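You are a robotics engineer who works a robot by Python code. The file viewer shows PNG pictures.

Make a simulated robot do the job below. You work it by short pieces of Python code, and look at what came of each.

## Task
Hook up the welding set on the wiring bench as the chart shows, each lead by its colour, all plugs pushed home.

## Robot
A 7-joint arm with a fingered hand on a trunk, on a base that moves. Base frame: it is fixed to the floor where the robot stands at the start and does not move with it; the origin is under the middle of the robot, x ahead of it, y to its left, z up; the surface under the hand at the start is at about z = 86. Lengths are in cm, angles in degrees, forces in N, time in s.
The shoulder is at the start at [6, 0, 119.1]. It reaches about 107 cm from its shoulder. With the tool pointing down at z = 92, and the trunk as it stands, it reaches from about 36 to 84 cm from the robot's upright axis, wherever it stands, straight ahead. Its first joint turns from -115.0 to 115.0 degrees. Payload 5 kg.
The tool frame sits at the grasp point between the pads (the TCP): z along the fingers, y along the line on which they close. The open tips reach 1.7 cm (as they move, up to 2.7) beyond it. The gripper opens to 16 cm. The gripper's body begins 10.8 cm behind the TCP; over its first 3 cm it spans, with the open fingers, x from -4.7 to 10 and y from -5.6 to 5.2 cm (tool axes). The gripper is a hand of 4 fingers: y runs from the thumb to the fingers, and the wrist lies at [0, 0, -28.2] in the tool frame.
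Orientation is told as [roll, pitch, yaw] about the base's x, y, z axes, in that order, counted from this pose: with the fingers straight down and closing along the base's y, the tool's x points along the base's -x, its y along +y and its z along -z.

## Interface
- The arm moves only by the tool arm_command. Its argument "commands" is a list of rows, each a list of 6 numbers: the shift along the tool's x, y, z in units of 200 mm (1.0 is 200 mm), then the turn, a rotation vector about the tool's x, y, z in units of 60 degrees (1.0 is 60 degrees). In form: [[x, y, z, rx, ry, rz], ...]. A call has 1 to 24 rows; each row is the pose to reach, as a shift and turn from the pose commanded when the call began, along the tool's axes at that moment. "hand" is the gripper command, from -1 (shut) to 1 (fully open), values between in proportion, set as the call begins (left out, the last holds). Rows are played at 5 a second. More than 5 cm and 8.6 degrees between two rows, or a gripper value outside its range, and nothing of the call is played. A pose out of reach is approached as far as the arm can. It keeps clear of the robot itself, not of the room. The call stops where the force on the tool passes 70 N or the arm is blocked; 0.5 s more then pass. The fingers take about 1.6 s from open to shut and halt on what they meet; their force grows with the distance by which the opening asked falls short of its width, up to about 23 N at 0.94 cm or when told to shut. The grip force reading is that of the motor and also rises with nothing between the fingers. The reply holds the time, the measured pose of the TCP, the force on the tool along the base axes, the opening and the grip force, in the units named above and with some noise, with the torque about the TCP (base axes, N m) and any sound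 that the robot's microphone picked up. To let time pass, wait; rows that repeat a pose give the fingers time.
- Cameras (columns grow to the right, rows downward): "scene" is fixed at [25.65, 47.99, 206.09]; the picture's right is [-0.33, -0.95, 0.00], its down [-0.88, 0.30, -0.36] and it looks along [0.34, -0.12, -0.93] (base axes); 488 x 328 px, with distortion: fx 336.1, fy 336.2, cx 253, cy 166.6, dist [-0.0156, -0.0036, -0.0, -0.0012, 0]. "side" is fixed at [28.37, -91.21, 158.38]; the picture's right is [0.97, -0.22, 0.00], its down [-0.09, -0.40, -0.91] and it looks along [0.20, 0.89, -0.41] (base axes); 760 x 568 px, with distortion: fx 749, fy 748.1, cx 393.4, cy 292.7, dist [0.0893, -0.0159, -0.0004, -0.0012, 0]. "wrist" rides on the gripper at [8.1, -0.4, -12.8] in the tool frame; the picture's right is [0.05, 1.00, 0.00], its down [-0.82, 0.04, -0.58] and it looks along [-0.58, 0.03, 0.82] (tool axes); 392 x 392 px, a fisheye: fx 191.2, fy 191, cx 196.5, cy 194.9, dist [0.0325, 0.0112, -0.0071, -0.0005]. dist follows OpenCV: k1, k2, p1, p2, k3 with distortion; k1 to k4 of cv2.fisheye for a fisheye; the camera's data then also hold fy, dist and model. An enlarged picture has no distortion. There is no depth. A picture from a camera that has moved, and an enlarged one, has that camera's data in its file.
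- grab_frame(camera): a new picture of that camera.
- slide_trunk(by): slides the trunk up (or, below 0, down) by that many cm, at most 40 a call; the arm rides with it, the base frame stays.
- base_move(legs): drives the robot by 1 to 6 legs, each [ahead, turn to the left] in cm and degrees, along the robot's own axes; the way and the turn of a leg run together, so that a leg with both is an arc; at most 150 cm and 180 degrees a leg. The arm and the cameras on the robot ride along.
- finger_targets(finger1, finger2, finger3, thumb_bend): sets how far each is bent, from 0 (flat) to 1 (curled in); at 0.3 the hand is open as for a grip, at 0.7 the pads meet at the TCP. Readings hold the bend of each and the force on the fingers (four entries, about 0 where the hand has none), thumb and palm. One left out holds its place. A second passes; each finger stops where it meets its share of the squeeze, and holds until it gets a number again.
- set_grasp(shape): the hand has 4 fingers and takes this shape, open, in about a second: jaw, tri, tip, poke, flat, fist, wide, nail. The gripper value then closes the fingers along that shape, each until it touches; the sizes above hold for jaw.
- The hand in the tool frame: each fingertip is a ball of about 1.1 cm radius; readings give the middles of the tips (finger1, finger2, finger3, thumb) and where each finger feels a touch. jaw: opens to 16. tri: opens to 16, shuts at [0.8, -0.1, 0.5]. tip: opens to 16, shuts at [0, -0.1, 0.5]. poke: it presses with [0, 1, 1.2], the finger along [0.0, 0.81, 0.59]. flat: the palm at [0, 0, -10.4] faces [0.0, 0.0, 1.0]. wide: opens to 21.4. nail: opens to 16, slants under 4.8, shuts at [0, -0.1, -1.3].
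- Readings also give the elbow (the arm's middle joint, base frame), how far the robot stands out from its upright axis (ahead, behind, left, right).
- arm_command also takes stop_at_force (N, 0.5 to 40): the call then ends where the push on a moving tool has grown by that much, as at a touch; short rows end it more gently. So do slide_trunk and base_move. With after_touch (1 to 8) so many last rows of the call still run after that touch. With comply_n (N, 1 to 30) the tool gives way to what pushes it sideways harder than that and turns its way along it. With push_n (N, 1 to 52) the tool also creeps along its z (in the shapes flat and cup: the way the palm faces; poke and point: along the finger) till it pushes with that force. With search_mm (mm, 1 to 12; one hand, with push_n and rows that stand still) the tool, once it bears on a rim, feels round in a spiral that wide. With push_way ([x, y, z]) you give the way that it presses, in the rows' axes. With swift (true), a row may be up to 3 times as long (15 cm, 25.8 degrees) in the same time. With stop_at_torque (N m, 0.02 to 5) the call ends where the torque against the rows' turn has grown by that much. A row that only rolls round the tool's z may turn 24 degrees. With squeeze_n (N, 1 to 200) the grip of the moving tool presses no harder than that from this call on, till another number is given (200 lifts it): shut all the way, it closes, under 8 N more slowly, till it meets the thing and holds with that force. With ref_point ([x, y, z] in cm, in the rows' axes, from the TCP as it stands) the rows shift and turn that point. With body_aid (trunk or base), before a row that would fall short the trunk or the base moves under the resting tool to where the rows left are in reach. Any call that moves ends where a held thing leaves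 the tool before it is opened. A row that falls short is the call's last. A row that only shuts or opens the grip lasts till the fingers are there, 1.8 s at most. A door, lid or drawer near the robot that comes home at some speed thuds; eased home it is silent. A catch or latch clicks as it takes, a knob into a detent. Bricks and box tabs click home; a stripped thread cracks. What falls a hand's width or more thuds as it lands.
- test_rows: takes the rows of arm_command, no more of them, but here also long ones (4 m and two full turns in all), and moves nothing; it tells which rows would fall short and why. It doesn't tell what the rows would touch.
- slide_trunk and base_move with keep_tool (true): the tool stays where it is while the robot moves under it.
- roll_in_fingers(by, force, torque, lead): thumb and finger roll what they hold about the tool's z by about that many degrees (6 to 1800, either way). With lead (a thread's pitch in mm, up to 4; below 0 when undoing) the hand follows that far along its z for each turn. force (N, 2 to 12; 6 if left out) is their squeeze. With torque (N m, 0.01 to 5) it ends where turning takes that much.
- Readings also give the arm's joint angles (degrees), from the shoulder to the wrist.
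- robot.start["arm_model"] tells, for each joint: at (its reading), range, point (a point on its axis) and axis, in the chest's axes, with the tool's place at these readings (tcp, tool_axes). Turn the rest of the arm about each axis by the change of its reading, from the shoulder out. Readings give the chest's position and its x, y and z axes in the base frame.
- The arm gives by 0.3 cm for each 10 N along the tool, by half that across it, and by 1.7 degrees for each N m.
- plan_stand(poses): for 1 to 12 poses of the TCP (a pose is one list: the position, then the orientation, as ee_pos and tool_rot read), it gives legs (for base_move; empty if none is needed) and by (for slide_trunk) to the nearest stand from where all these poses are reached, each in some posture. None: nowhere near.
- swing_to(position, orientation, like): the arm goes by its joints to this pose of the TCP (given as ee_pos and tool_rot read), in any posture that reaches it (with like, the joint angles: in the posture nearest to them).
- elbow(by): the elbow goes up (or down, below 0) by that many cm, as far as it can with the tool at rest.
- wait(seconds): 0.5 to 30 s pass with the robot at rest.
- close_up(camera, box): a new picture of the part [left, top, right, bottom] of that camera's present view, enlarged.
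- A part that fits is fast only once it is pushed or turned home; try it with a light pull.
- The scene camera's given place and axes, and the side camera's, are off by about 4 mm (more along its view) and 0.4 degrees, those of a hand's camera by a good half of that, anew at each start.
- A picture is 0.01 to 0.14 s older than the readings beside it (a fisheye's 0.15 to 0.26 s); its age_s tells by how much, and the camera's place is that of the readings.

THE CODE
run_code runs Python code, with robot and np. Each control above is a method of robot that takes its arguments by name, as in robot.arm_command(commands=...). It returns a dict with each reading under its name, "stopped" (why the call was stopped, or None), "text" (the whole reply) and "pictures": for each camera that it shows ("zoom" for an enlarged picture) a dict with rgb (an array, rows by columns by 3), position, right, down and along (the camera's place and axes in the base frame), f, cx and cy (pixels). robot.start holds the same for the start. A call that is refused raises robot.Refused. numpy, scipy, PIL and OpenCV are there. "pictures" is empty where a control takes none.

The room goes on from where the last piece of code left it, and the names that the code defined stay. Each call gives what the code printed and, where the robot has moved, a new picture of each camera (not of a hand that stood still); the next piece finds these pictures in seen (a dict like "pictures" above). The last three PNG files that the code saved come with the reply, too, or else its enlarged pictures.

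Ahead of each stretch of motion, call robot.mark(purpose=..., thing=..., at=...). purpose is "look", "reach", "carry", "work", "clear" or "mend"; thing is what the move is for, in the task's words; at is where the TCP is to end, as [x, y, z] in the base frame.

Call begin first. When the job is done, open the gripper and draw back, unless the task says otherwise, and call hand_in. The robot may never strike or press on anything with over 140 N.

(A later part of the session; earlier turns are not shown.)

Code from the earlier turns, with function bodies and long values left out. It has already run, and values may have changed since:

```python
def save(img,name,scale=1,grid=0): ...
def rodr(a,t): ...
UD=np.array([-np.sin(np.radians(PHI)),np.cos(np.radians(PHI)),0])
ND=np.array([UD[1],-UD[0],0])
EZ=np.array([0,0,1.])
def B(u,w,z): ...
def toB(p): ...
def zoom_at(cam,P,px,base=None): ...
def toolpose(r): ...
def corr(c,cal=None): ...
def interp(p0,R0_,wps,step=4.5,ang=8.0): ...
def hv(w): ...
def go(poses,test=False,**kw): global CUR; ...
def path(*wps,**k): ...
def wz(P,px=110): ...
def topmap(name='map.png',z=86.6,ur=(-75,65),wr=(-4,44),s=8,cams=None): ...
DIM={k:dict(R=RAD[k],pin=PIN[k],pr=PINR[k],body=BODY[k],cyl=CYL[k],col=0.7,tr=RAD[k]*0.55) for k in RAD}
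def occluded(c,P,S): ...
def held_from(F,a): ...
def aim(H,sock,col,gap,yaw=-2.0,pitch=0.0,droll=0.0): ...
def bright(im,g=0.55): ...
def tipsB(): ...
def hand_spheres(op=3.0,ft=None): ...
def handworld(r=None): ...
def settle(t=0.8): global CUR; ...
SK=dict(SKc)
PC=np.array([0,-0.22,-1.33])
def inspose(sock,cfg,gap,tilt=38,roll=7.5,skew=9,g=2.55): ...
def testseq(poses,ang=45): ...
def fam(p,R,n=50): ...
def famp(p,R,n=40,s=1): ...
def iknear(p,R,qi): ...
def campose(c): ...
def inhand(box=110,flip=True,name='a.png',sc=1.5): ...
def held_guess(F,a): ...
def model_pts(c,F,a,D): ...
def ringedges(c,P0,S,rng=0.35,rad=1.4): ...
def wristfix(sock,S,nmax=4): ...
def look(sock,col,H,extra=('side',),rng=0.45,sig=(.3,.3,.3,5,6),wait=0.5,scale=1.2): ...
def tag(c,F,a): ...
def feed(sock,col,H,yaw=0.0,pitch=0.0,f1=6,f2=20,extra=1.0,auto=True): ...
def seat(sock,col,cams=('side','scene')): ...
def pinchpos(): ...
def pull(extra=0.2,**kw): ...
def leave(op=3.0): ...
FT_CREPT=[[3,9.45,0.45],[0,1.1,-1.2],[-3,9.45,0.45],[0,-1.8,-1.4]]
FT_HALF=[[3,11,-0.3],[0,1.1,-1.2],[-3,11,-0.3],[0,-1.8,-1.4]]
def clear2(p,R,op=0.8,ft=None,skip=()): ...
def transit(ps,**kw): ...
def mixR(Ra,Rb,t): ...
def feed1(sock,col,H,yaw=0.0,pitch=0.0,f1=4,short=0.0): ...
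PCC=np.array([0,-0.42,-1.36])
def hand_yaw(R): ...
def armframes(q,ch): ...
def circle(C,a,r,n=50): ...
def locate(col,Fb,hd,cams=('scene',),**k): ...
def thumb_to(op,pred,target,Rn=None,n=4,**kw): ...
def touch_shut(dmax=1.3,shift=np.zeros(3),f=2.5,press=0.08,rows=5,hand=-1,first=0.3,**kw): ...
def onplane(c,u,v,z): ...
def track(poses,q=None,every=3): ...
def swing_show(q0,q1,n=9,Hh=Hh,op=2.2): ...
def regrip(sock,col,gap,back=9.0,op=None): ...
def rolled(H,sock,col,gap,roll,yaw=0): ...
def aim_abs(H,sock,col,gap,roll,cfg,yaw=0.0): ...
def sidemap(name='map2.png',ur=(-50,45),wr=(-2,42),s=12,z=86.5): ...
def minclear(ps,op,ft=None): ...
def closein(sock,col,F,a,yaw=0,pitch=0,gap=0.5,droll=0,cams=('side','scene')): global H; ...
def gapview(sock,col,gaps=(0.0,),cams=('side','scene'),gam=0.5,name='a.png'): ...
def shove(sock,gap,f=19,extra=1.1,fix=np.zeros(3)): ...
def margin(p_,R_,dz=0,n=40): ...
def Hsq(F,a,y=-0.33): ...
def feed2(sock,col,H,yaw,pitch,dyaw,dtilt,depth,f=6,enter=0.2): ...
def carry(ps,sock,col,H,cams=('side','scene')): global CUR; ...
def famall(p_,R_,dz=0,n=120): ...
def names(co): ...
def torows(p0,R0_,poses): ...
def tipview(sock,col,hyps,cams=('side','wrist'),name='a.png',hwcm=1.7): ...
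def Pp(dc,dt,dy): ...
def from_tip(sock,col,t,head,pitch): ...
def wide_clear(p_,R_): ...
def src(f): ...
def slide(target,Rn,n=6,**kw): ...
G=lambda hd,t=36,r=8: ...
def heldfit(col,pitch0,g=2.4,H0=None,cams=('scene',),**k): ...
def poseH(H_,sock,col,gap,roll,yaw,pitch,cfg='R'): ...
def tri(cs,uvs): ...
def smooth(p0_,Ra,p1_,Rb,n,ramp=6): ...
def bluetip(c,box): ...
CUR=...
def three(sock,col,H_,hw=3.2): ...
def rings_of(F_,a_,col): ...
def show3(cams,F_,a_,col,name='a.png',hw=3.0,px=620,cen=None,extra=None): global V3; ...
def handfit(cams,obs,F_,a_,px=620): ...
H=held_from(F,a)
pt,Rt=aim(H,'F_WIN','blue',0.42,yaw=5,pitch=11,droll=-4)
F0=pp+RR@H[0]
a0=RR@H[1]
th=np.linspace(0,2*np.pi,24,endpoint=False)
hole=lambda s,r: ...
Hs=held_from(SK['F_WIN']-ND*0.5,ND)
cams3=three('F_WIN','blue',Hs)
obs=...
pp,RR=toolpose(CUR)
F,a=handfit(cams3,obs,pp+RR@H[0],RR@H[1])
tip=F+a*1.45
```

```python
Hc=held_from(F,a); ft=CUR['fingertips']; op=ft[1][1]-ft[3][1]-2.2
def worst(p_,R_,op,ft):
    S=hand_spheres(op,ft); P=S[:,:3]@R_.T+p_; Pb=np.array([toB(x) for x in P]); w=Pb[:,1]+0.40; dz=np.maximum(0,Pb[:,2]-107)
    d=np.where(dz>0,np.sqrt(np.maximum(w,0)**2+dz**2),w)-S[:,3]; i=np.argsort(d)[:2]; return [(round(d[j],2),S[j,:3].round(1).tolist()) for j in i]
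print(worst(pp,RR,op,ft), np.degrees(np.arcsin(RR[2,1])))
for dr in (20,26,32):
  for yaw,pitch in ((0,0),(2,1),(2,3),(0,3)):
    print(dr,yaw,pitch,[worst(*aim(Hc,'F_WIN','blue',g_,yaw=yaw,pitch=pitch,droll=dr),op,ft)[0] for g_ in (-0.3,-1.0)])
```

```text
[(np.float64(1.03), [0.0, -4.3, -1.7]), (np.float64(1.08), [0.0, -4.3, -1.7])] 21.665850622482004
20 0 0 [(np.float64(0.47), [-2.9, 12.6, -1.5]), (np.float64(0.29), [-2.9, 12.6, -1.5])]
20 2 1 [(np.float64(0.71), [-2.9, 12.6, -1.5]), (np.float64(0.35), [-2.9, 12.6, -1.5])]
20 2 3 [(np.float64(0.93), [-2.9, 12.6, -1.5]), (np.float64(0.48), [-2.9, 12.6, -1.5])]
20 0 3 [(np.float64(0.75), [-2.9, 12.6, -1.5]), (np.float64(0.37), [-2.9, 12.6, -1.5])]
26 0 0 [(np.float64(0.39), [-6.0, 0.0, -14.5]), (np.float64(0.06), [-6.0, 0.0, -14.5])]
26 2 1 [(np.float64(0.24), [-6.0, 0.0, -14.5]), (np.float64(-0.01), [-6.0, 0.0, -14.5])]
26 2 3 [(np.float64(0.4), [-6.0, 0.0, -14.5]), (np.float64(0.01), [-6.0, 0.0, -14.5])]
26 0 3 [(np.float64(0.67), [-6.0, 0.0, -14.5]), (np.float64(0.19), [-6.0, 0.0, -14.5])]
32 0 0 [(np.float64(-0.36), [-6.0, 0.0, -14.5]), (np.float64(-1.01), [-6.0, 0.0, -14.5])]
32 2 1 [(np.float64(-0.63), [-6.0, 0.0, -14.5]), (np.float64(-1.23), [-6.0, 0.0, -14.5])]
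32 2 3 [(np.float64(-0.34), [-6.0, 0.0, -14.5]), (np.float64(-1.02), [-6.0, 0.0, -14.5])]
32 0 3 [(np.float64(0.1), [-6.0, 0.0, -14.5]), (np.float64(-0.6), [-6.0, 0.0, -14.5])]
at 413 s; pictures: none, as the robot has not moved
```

```python
tipd=0.27
def about_tip(dr,yaw,pitch,d,dt=0):
    p_,R_=aim(Hc,'F_WIN','blue',-d,yaw=yaw,pitch=pitch,droll=dr)
    g=(Hc[0]-np.array([0,Hc[0][1],-0.1]))@Hc[1]; pv=Hc[0]-Hc[1]*g; c=p_+R_@pv; Rn=rodr(R_[:,1],-np.radians(dt)*np.sign((np.cross(R_[:,1],-ND))@EZ+1e-9)*-1)@R_
    return c-Rn@pv,Rn
print(about_tip(22,0,0,1,0)[1][:,2]@ND,about_tip(22,0,0,1,5)[1][:,2]@ND)
for dr in (20,22,24):
  for yaw in (0,1.5):
    print(dr,yaw,[worst(*about_tip(dr,yaw,0.5,0.95,dt),op,ft)[0] for dt in (0,4,8)])
steps=[(4,6.8,4),(8,6.2,3.5),(12,5.6,3),(16,4.6,2.3),(19,3.3,1.6),(21.5,2,1),(22.5,1,0.6)]
ps=[about_tip(*s,tipd) for s in steps]
print([worst(*x,op,ft)[0] for x in ps]); print(go(ps+[about_tip(22.5,1,0.5,1.1,4)],test=True)[:200]); track(ps)
print(clear2(*about_tip(22.5,1,0.5,1.1,4),op,ft), toB(ps[0][0])-toB(pp))
```

```text
0.3028751344938732 0.21873493543899997
20 0 [(np.float64(0.3), [-2.9, 12.6, -1.5]), (np.float64(-0.05), [-2.2, -2.8, -13.0]), (np.float64(-0.97), [-2.2, -2.8, -13.0])]
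20 1.5 [(np.float64(0.33), [-2.9, 12.6, -1.5]), (np.float64(-0.33), [-2.2, -2.8, -13.0]), (np.float64(-1.25), [-2.2, -2.8, -13.0])]
22 0 [(np.float64(0.57), [-2.9, 12.6, -1.5]), (np.float64(-0.05), [-2.2, -2.8, -13.0]), (np.float64(-0.97), [-2.2, -2.8, -13.0])]
22 1.5 [(np.float64(0.57), [-2.2, -2.8, -13.0]), (np.float64(-0.34), [-2.2, -2.8, -13.0]), (np.float64(-1.26), [-2.2, -2.8, -13.0])]
24 0 [(np.float64(0.46), [-6.0, 0.0, -14.5]), (np.float64(-0.05), [-2.2, -2.8, -13.0]), (np.float64(-0.98), [-2.2, -2.8, -13.0])]
24 1.5 [(np.float64(0.4), [-6.0, 0.0, -14.5]), (np.float64(-0.35), [-2.2, -2.8, -13.0]), (np.float64(-1.27), [-2.2, -2.8, -13.0])]
[(np.float64(1.05), [0.0, -4.3, -1.7]), (np.float64(1.09), [0.0, -4.3, -1.7]), (np.float64(1.0), [-2.2, -2.8, -13.0]), (np.float64(0.87), [-2.9, 12.6, -1.5]), (np.float64(0.83), [-2.9, 12.6, -1.5]), (np.float64(0.88), [-2.9, 12.6, -1.5]), (np.float64(0.88), [-2.9, 12.6, -1.5])]
every row is in reach
fingertips at the last pose, as now bent (base frame): [[67.6, 29.9, 107.2], [72.4, 22.5, 99.8], [73.4, 30.2, 108.7], [72.8, 20.2, 97.8]]
0 [-20.27   2.14  97.91] [ 18  59 -31  59 -89 -94  58] 0.0
3 [-20.18   2.15  98.01] [  27   65  -23   48  -84 -105   71] 0.0
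6 [-20.02   2.15  98.1 ] [  30   67  -19   46  -82 -108   78] 0.0
{'table': 8.95, 'panel': -0.42, 'plug': (3.3, 'F_WOUT'), 'cord': (4.0, 'F_WOUT')} [-0.07  0.01 -0.03]
at 413 s; pictures: scene, wrist, side
```

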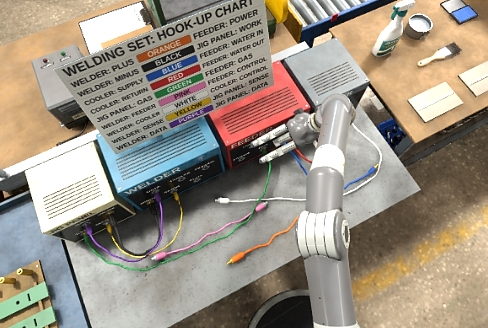

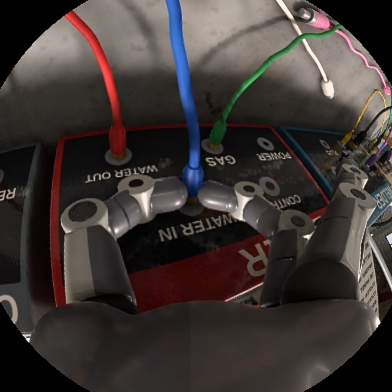

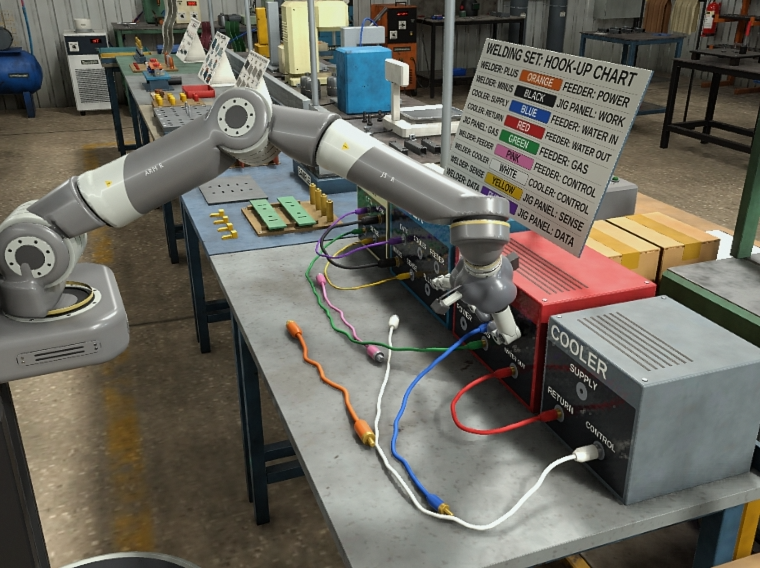

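```python
steps=[(4,6.8,4),(8,6.2,3.5),(12,5.6,3),(16,4.4,2.3),(19,3.0,1.6),(21.5,1.6,1),(22.5,0.5,0.6)]
ps=[about_tip(*s,tipd) for s in steps]; print([worst(*x,op,ft)[0][0] for x in ps])
robot.mark(purpose='work',thing='blue plug into F_WIN',at=ps[-1][0].tolist())
go(ps); print(CUR['fingertips'],CUR['finger forces'])
settle(0.4); cams3=three('F_WIN','blue',Hc); pp,RR=toolpose(CUR); F0=pp+RR@Hc[0]; a0=RR@Hc[1]
print(toB(F0+a0*1.45)-toB(SK['F_WIN']),a0@UD,a0[2])
show3(cams3,F0,a0,'blue',cen=SK['F_WIN']-ND*1.5,extra=hole('F_WIN',0.4))
```

```text
[np.float64(1.05), np.float64(1.09), np.float64(1.0), np.float64(0.84), np.float64(0.79), np.float64(0.85), np.float64(0.85)]
t 415.0 stop None | B [-19.97   2.3   98.21] rot [46.6, -14.5, -2.1] F [-1.2, -1.6, -3.0] M [-0.05, 0.04, -0.06] w 13.06 g 9.7 q [  30   66  -19   47  -82 -108   78]
    ['touch: [-, [0.61, 0.49, -0.1], -, [0.2, -1.11, 0.01]]', "joints allow a turn about the tool's z of: [90.0, -250.0]"]
[[3.03, 12.34, -1.43], [-0.03, 1.21, -1.05], [-3.02, 12.65, -1.58], [0.04, -1.98, -1.33]] [0.1, 8.3, 0.0, 0.1, 10.7, 0.1]
rings [('F_WIN', 22), ('F_CONTROL', 40), ('F_POWER', 41)] fix [-0.02  0.06 -0.03  0.05 -0.04 -0.74] rms 0.011
[ 0.16 -0.18  0.12] 0.011167224744625196 0.007602936889375811
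at 415 s; pictures: scene, wrist, side, a.png
```

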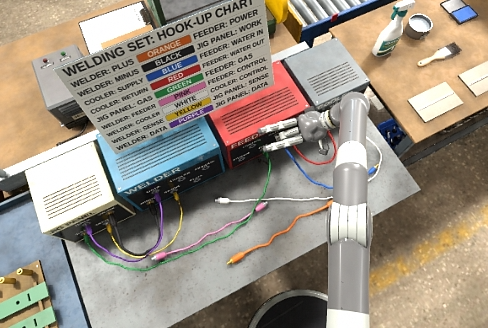

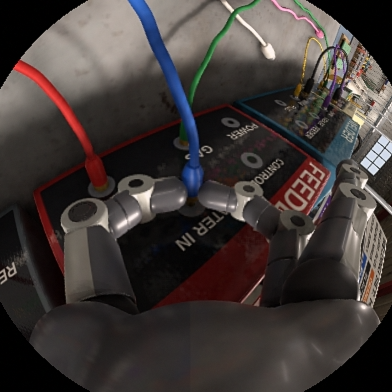

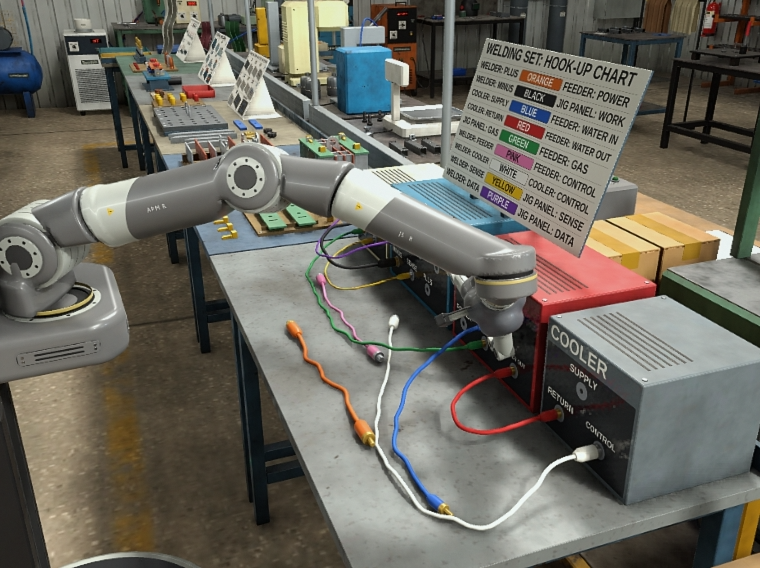

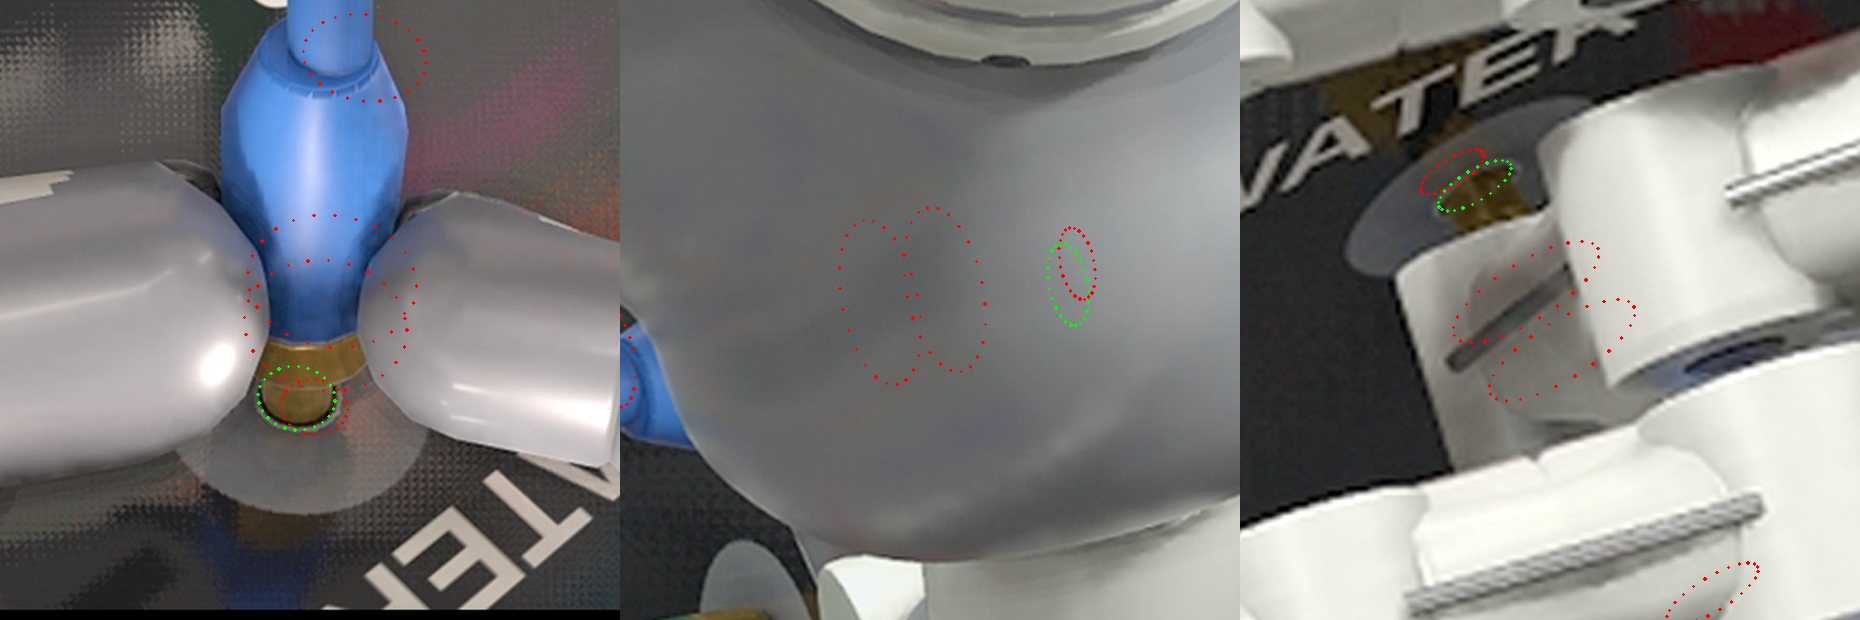

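```python
v=np.array([Hc[1][0],0.0,Hc[1][2]]); Hc=(np.array([Hc[0][0],-0.30,Hc[0][2]]),v/np.linalg.norm(v))
p_a,R_a=aim(Hc,'F_WIN','blue',-0.22,yaw=0,pitch=0.5); p_b=aim(Hc,'F_WIN','blue',-1.05,yaw=0,pitch=0.5)[0]
print(toB(p_a)-toB(toolpose(CUR)[0]),worst(p_a,R_a,op,ft),worst(p_b,R_a,op,ft))
ps=path((p_a,R_a,0.15),ang=1.5)+[(p_a,R_a)]+interp(p_a,R_a,[(p_b,R_a,0.17)])
go(ps,stop_at_force=5); print(CUR['fingertips'],CUR['finger forces'], 'short',(p_b-toolpose(CUR)[0])@ND)
settle(0.3); cams3=three('F_WIN','blue',Hc); pp,RR=toolpose(CUR); F0=pp+RR@Hc[0]; a0=RR@Hc[1]
print(toB(F0+a0*1.45)-toB(SK['F_WIN']),a0@UD,a0[2])
show3(cams3,F0,a0,'blue',cen=SK['F_WIN']-ND*1.5,extra=hole('F_WIN',0.4))
```

```text
[ 0.01 -0.05  0.01] [(np.float64(0.76), [-2.9, 12.6, -1.5]), (np.float64(0.81), [-2.9, 11.8, -2.4])] [(np.float64(0.66), [-2.9, 10.9, -3.3]), (np.float64(0.69), [-2.9, 10.9, -3.3])]
t 416.9 stop None | B [-19.9    1.63  98.26] rot [46.3, -13.1, -4.3] F [-2.3, -0.3, -2.0] M [-0.01, 0.01, 0.0] w 13.05 g 8.9 q [  29   66  -20   46  -82 -106   80]
    ['touch: [-, [0.61, 0.35, -0.08], -, [0.6, -1.18, -0.01]]', "joints allow a turn about the tool's z of: [90.0, -250.0]"]
[[3.03, 12.34, -1.43], [-0.03, 1.21, -1.05], [-3.02, 12.65, -1.58], [0.04, -1.98, -1.33]] [0.0, 8.6, 0.0, 0.0, 9.7, 0.0] short 0.2612856330202121
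rings [('F_WIN', 17), ('F_CONTROL', 53), ('F_POWER', 47)] fix [-0.01 -0.03  0.23 -0.1  -0.09  0.05] rms 0.009
[-0.   -0.82  0.13] 0.0018679861759242338 0.014071584279375184
at 417 s; pictures: scene, wrist, side, a.png
```

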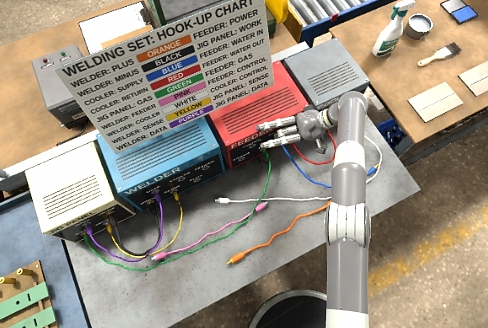

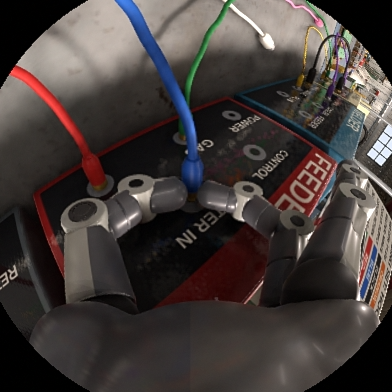

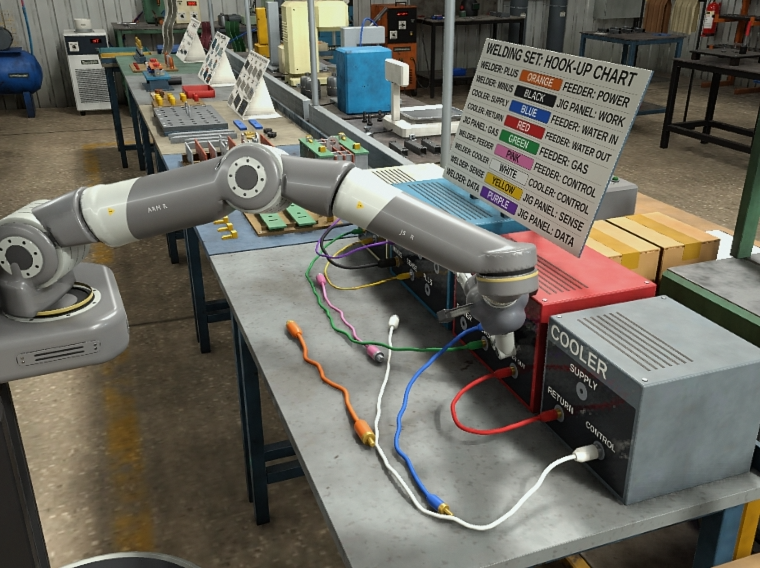

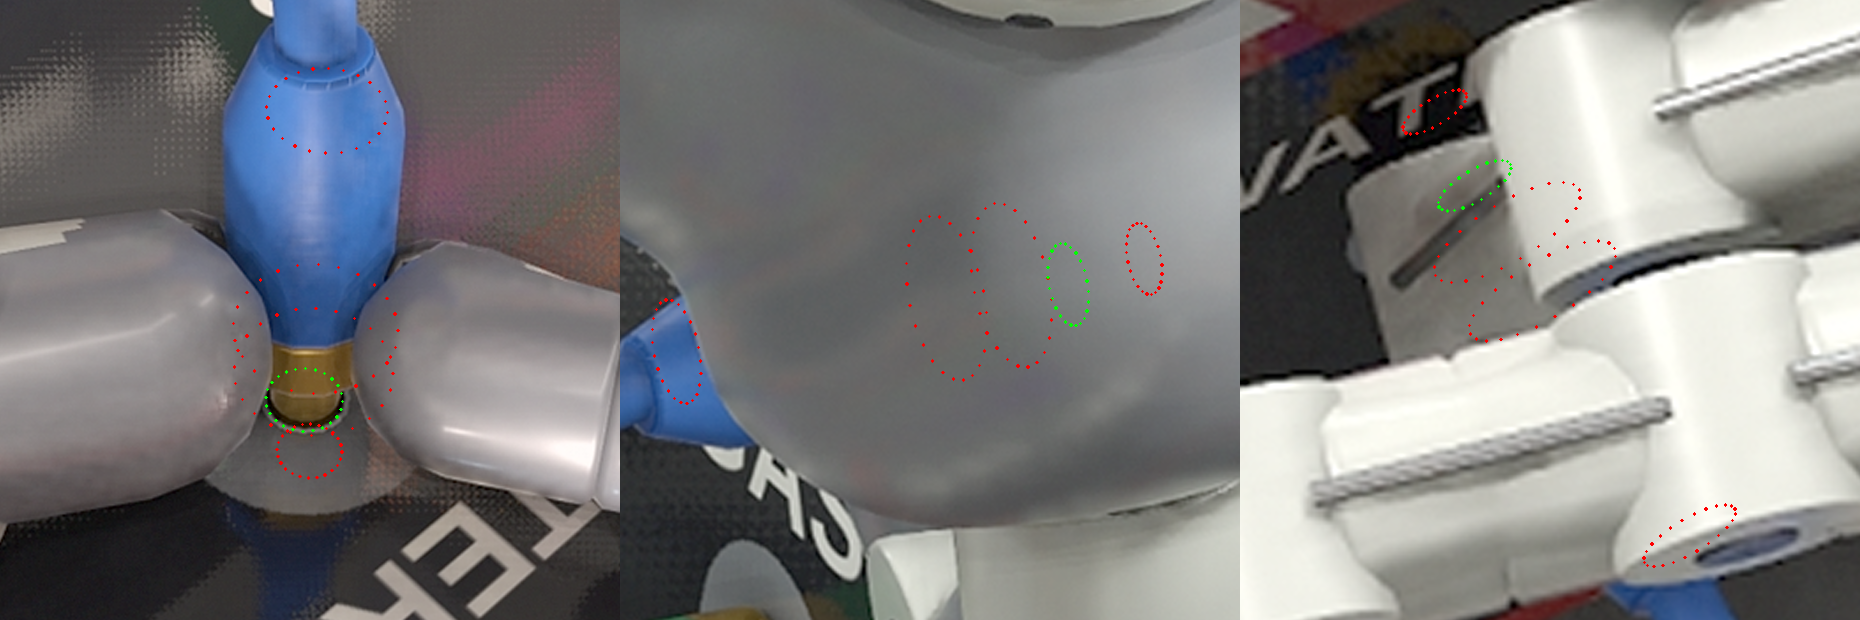

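```python
def three_at(sock,col,H_,c0,wpx=80):
    pp,RR=toolpose(CUR); F_=pp+RR@H_[0]; a_=RR@H_[1]; S=handworld()
    Sp=np.vstack([S]+[[*(F_+a_*s_),DIM[col]['R']+0.25] for s_ in np.arange(-DIM[col]['body'],-0.4,0.5)]+[[*(F_+a_*s_),DIM[col]['pr']+0.2] for s_ in (0.4,0.9,DIM[col]['pin'])])
    cal=wristfix(sock,Sp)
    cams=[corr(wz(c0,wpx),cal)]+[corr(zoom_at(c,c0,{'side':100,'scene':50}[c])) for c in ('side','scene')]
    for c in cams: c['rgb']=bright(c['rgb'],0.65); tag(c,F_,a_)
    return cams
cen=SK['F_WIN']-ND*3.2; F0=SK['F_WIN']-ND*1.05
cams3=three_at('F_WIN','blue',held_from(F0,ND),cen,100)
show3(cams3,F0,ND,'blue',cen=cen,hw=3.6,extra=hole('F_WIN',0.4))
```

```text
rings [('F_WIN', 17), ('F_CONTROL', 53), ('F_POWER', 47)] fix [-0.01 -0.03  0.23 -0.1  -0.09  0.05] rms 0.009
at 417 s; pictures: a.png
```

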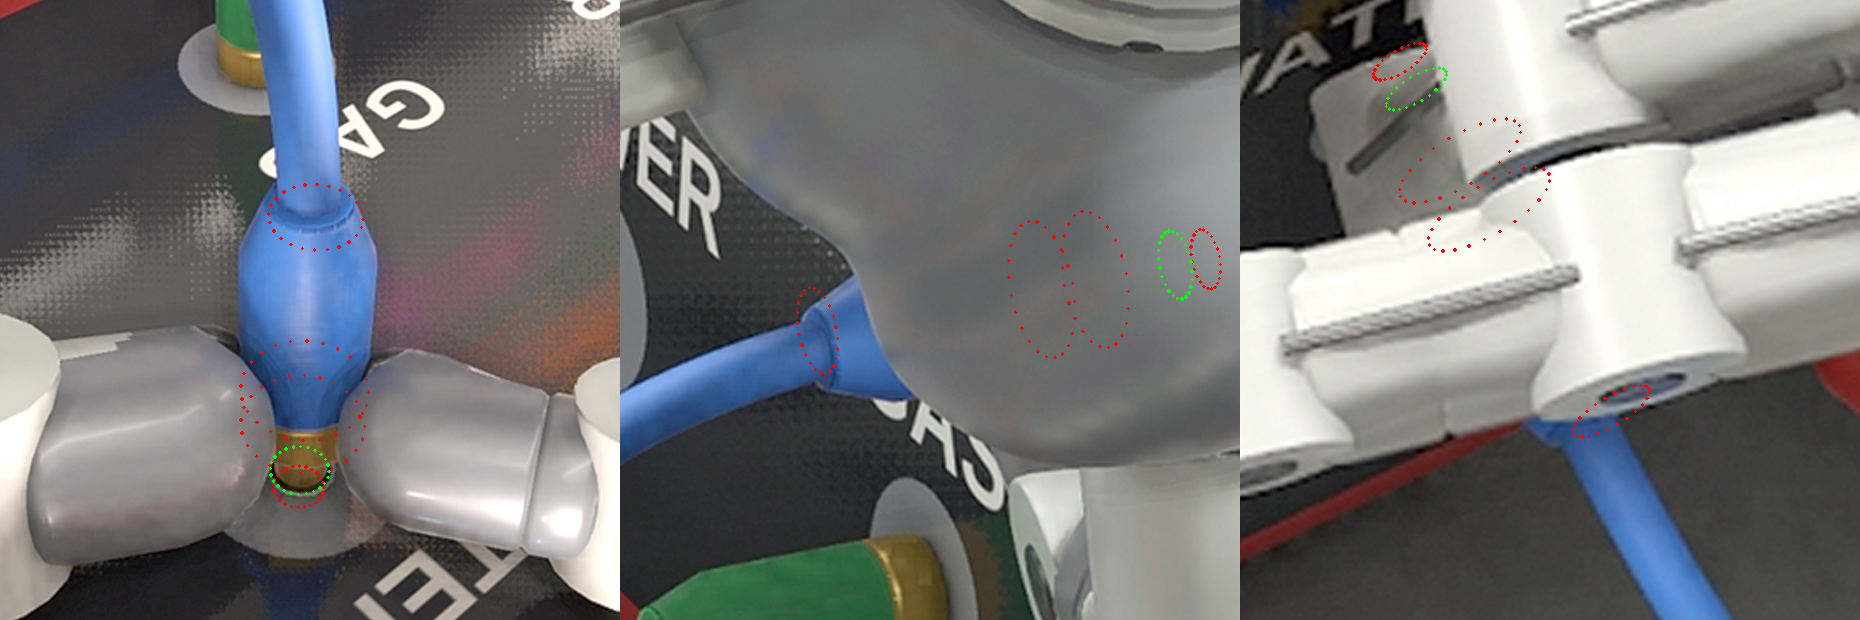

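```python
print(PCC,PC,FT_CREPT,FT_HALF)
pp,RR=toolpose(CUR); Hstd=(np.array([-1.6,-0.3,0.9]),np.array([-np.cos(np.radians(36)),0,np.sin(np.radians(36))]))
Rq=aim_abs(Hstd,'F_WIN','blue',0,44,'R',0)[1]; ax=np.cross(Rq[:,1],ND); ax/=np.linalg.norm(ax); Rn=rodr(ax,-np.radians(8))@Rq; print(hand_yaw(Rn),hand_yaw(RR))
c=SK['F_WIN']-ND*(1.03+2.8+0.3)-EZ*0.2+UD*0.05; c_now=pp+RR@PCC; print(toB(c_now)-toB(SK['F_WIN']))
ps=[(pp,RR)]*2
for t,tr,tl in ((0.2,0.05,0.5),(0.45,0.2,0.9),(0.7,0.4,1),(0.88,0.6,1),(0.97,0.8,1),(1,1,1)):
    Rt=mixR(RR,Rn,tr); d=c-c_now; cc=c_now+ND*(d@ND)*t+(d-ND*(d@ND))*tl; ps.append((cc-Rt@PCC,Rt))
print([worst(*x,3.0,None)[0] for x in ps]); print(clear2(ps[-1][0]+ND*1.2,Rn,0.7,FT_CREPT),worst(ps[-1][0]+ND*1.2,Rn,0.7,FT_CREPT))
print(go(ps+[(ps[-1][0]+ND*2,Rn)],test=True)[:100])
```

```text
[ 0.   -0.42 -1.36] [ 0.   -0.22 -1.33] [[3, 9.45, 0.45], [0, 1.1, -1.2], [-3, 9.45, 0.45], [0, -1.8, -1.4]] [[3, 11, -0.3], [0, 1.1, -1.2], [-3, 11, -0.3], [0, -1.8, -1.4]]
7.942452824995893 0.644287326606362
[-1.04  2.42  0.95]
[(np.float64(0.38), [-3.0, 12.2, -1.2]), (np.float64(0.38), [-3.0, 12.2, -1.2]), (np.float64(-0.14), [-3.0, 12.2, -1.2]), (np.float64(-0.07), [-3.0, 12.2, -1.2]), (np.float64(0.67), [-3.0, 12.2, -1.2]), (np.float64(1.38), [-3.0, 12.2, -1.2]), (np.float64(1.96), [-3.0, 12.2, -1.2]), (np.float64(2.4), [0.0, -5.4, -1.7])]
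{'table': 8.14, 'panel': -0.28, 'plug': (2.6, 'F_WOUT'), 'cord': (3.0, 'F_WOUT')} [(np.float64(-0.28), [-3.0, 9.4, 0.4]), (np.float64(0.31), [-3.0, 9.0, -0.7])]
every row is in reach
fingertips at the last pose, as now bent (base frame): [[67.1, 31.7, 105.0], [
at 417 s; pictures: scene, wrist, side
```

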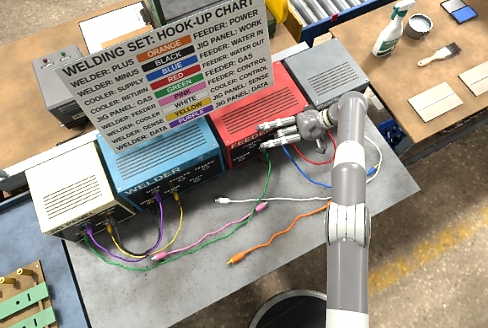

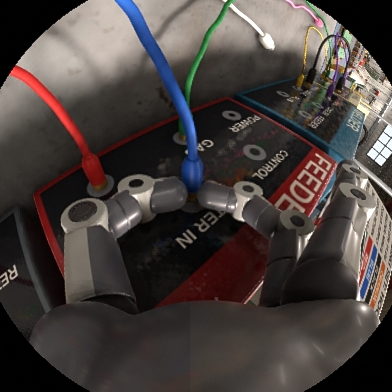

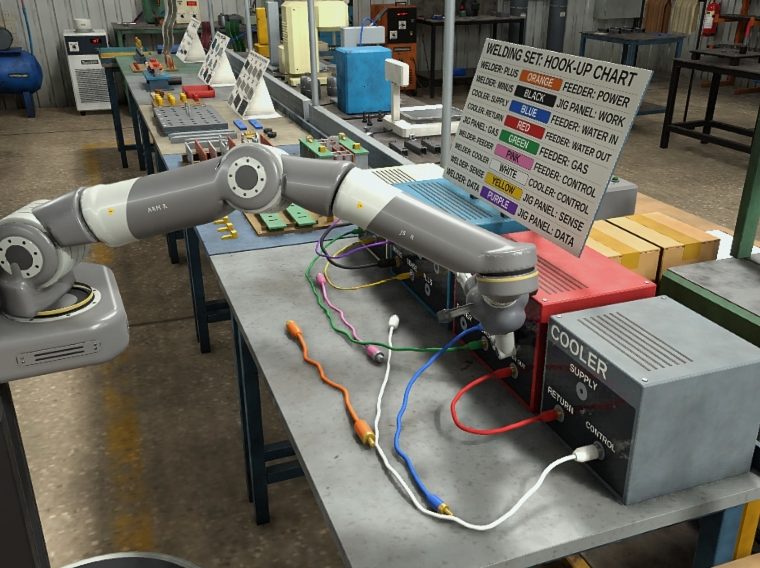

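```python
Rn=rodr(ax,-np.radians(11))@Rq
ps=[(pp,RR)]*2
for t,tr,tl in ((0.3,0.15,0.0),(0.55,0.35,0.2),(0.75,0.55,0.5),(0.9,0.75,0.75),(1,0.9,0.93),(1,1,1)):
    Rt=mixR(RR,Rn,tr); d=c-c_now; cc=c_now+ND*(d@ND)*t+(d-ND*(d@ND))*tl; ps.append((cc-Rt@PCC,Rt))
print([worst(*x,3.0,None)[0][0] for x in ps]); print(clear2(ps[-1][0]+ND*1.2,Rn,0.7,FT_CREPT))
if min(worst(*x,3.0,None)[0][0] for x in ps)>0.3:
    robot.mark(purpose='mend',thing='blue plug (new grip on its rear after it slid in the pinch)',at=ps[-1][0].tolist())
    go(ps,hand=hv(3.0)); print(CUR['fingertips'],CUR['finger forces'])
    settle(0.3); F0=SK['F_WIN']-ND*1.05
    cams3=three_at('F_WIN','blue',held_from(F0,ND),cen,100); show3(cams3,F0,ND,'blue',cen=cen,hw=3.6,extra=hole('F_WIN',0.4))
    pp,RR=toolpose(CUR); print(toB(pp+RR@PCC)-toB(SK['F_WIN']))
```

```text
[np.float64(0.38), np.float64(0.38), np.float64(0.64), np.float64(1.1), np.float64(1.67), np.float64(2.17), np.float64(2.22), np.float64(2.14)]
{'table': 8.15, 'panel': 0.26, 'plug': (2.5, 'F_WOUT'), 'cord': (2.9, 'F_WOUT')}
t 420.3 stop None | B [-18.88   2.86  97.28] rot [53.6, -31.9, -12.6] F [0.3, 0.4, 0.5] M [0.0, -0.02, 0.02] w 2.97 g 0.1 q [ 27  57 -20  75 -70 -92  42]
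    ["joints allow a turn about the tool's z of: [130.0, -280.0]"]
[[3.01, 12.34, -1.28], [-0.04, 2.61, -1.2], [-3.02, 12.54, -1.48], [-0.05, -2.79, -1.38]] [0.1, 0.0, 0.0, 0.0, 0.1, 0.1]
rings [('F_WIN', 25), ('F_CONTROL', 54), ('F_POWER', 46)] fix [ 0.06  0.22  0.11  0.56 -0.06  0.07] rms 0.011
[ 0.08  3.85 -0.36]
at 420 s; pictures: scene, wrist, side, a.png
```

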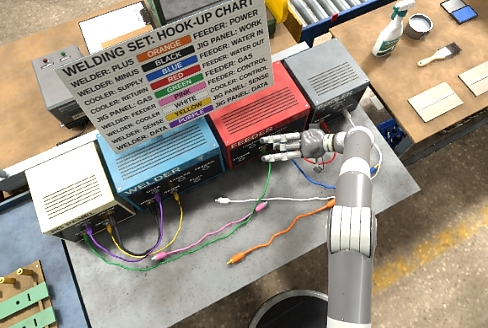

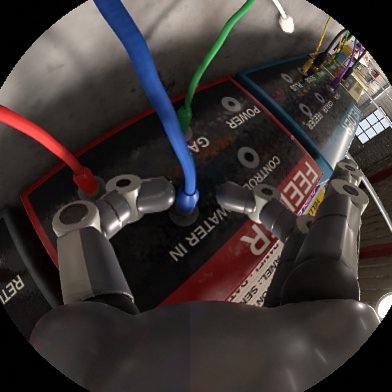

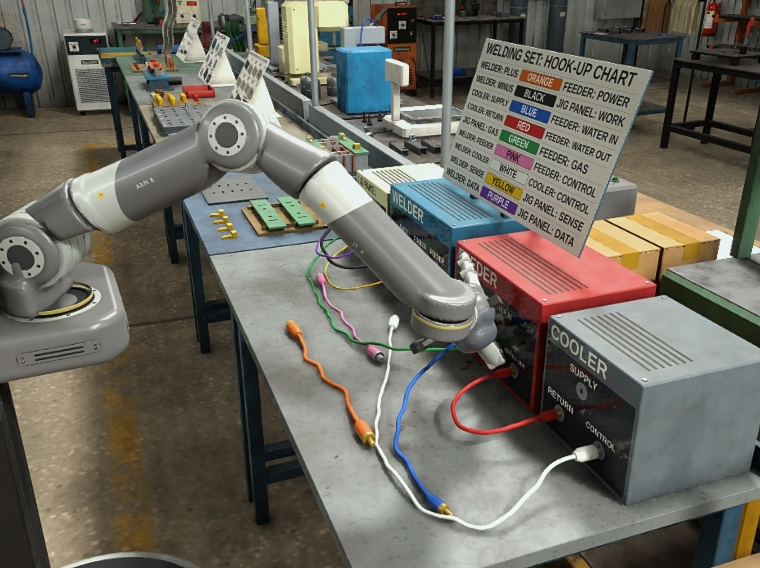

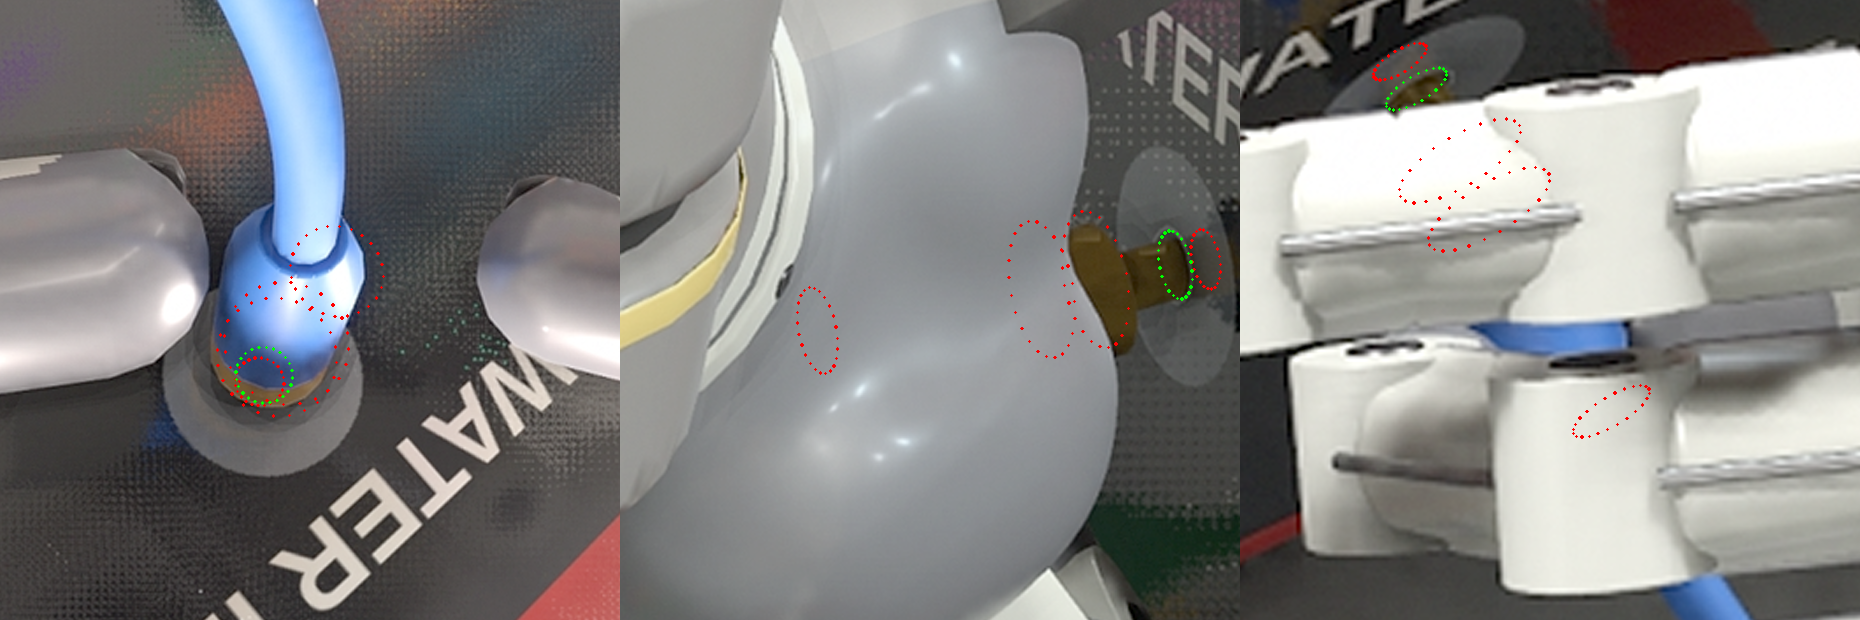

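```python
pp,RR=toolpose(CUR); p1=pp-ND*0.27+EZ*0.05; p2_=p1+EZ*0.33-UD*0.06+ND*0.08
ps=[(pp+(p1-pp)*min(1,(i+1)/2),RR) for i in range(5)]+[((p1+p2_)/2,RR),(p2_,RR)]+interp(p2_,RR,[(p2_+ND*(1.0+1.1),RR,0.2)])
robot.mark(purpose='work',thing='blue plug home in F_WIN',at=(p2_+ND*1.0).tolist())
go(ps,hand=-1,stop_at_force=21); print('went',toB(CUR['ee_pos'])-toB(pp),CUR['finger forces'],CUR['fingertips'],'snap' in CUR['text'])
settle(0.2); F0=SK['F_WIN']-ND*0.0; cen=SK['F_WIN']-ND*2
cams3=three_at('F_WIN','blue',held_from(F0,ND),cen,100); show3(cams3,F0,ND,'blue',cen=cen,hw=3.6)
```

```text
t 424.5 stop stopped in row 18: the force on the tool changed by as much as was asked; the commanded pose now lies on the row's line, as far along as the tool got | B [-18.97   2.07  97.5 ] rot [53.5, -31.7, -12.6] F [-7.0, -0.5, 0.0] M [-0.01, -0.01, -0.08] w 0.54 g 23.0 q [ 27  57 -20  74 -70 -91  44]
    ['touch: [-, [-0.12, 0.3, -1.01], -, [-0.21, -1.23, -1.26]]', "joints allow a turn about the tool's z of: [130.0, -290.0]", 'heard: snap', "stopped in row 18: the force on the tool changed by as much as was asked; the commanded pose now lies on the row's line, as far along as the tool got"]
went [-0.2  -0.67  0.25] [0.1, 23.7, 0.0, 0.0, 22.7, 0.0] [[3.03, 10.44, 0.14], [0.0, 0.92, -1.2], [-2.91, 9.52, 0.42], [0.03, -2.08, -1.42]] True
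rings [('F_WIN', 28), ('F_CONTROL', 53), ('F_POWER', 54)] fix [ 0.04 -0.02  0.14 -0.01 -0.02 -0.  ] rms 0.01
at 425 s; pictures: scene, wrist, side, a.png
```

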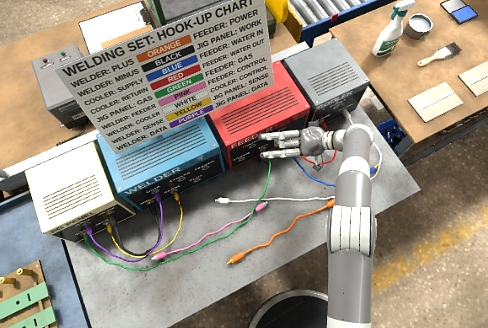

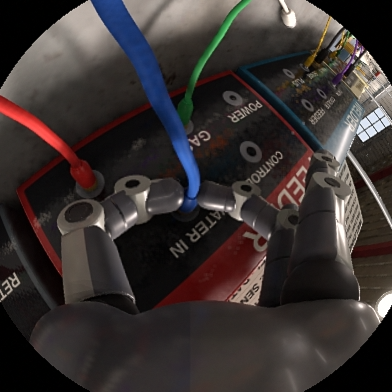

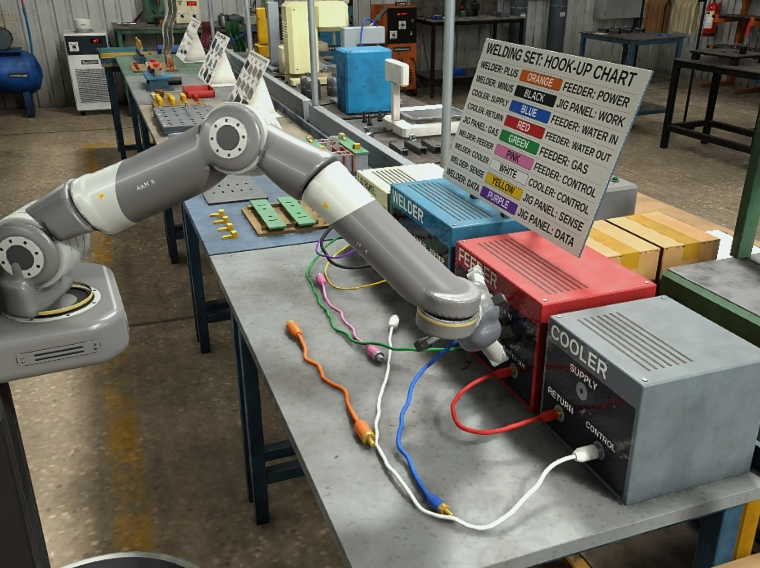

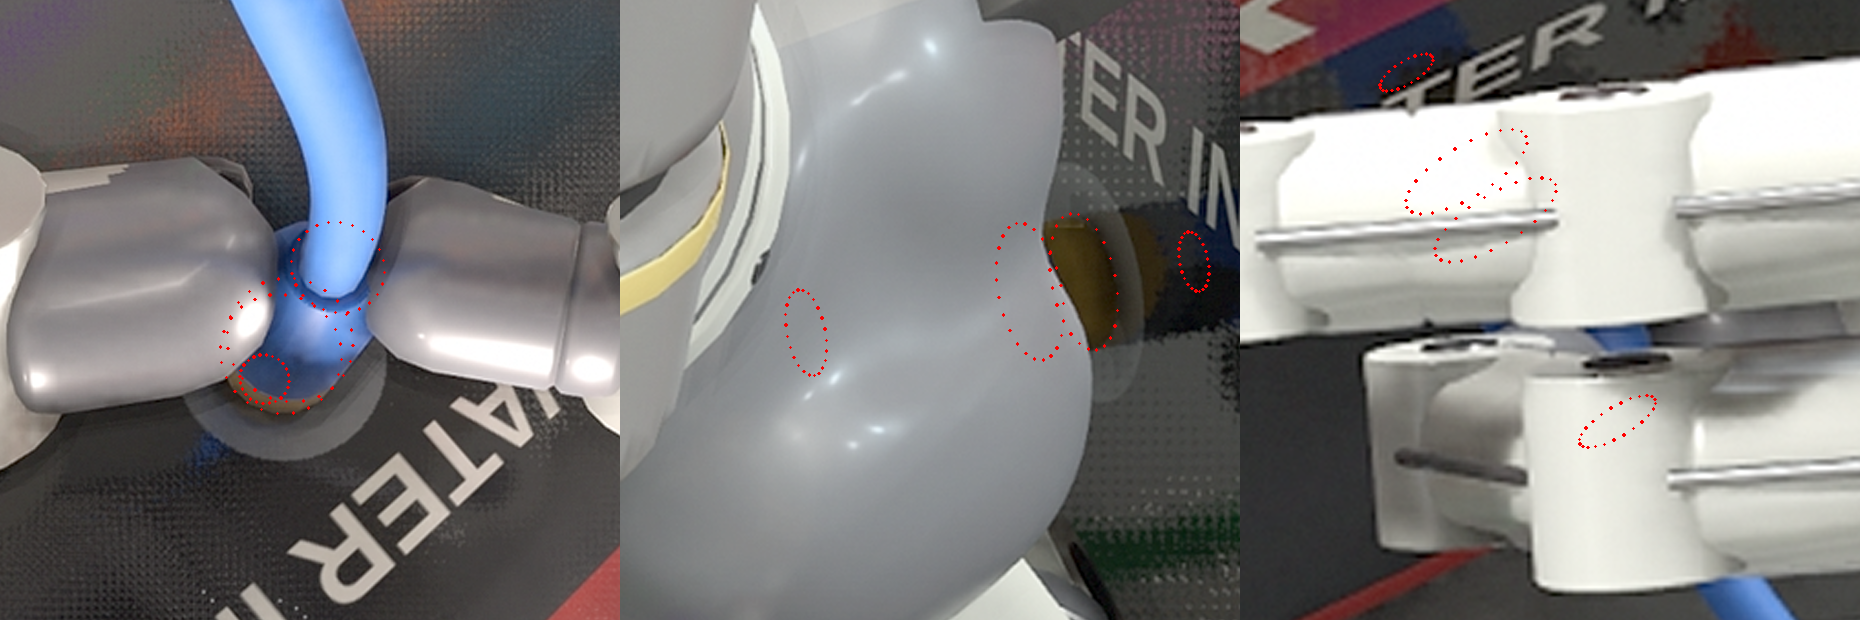

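```python
robot.mark(purpose='work',thing='blue plug (light pull to check)',at=(toolpose(CUR)[0]-ND*0.5).tolist())
pull(0.3); settle(0.2)
cams3=three_at('F_WIN','blue',held_from(F0,ND),cen,100); show3(cams3,F0,ND,'blue',cen=cen,hw=3.6)
c=robot.grab_frame(camera='side')['pictures']['side']
zs=corr(zoom_at('side',B(-43,22,87),230)); save(bright(zs['rgb'],0.8),'b.png')
topmap('map.png',ur=(-62,-15),wr=(-2,38),s=18)
```

```text
t 425.4 stop None | B [-19.     2.18  97.55] rot [53.4, -31.7, -12.6] F [6.1, -0.9, -2.0] M [0.0, 0.08, 0.04] w 0.4 g 22.6 q [ 27  57 -20  74 -70 -92  44]
    ['mean force: [5.44, -0.76, -2.31]', 'touch: [-, [-0.11, 0.21, -1.17], -, [-0.34, -1.32, -1.03]]', "joints allow a turn about the tool's z of: [130.0, -280.0]"]
pull: went [-0.03  0.12 -0.02] [0.0, 17.9, 0.0, 0.0, 21.9, 0.0] [0.17, 0.75, 0.27, 0.56]
rings [('F_WIN', 28), ('F_CONTROL', 48), ('F_POWER', 56)] fix [ 0.12 -0.01  0.12 -0.07 -0.   -0.01] rms 0.009
at 425 s; pictures: scene, wrist, side, a.png, b.png, map.png
```

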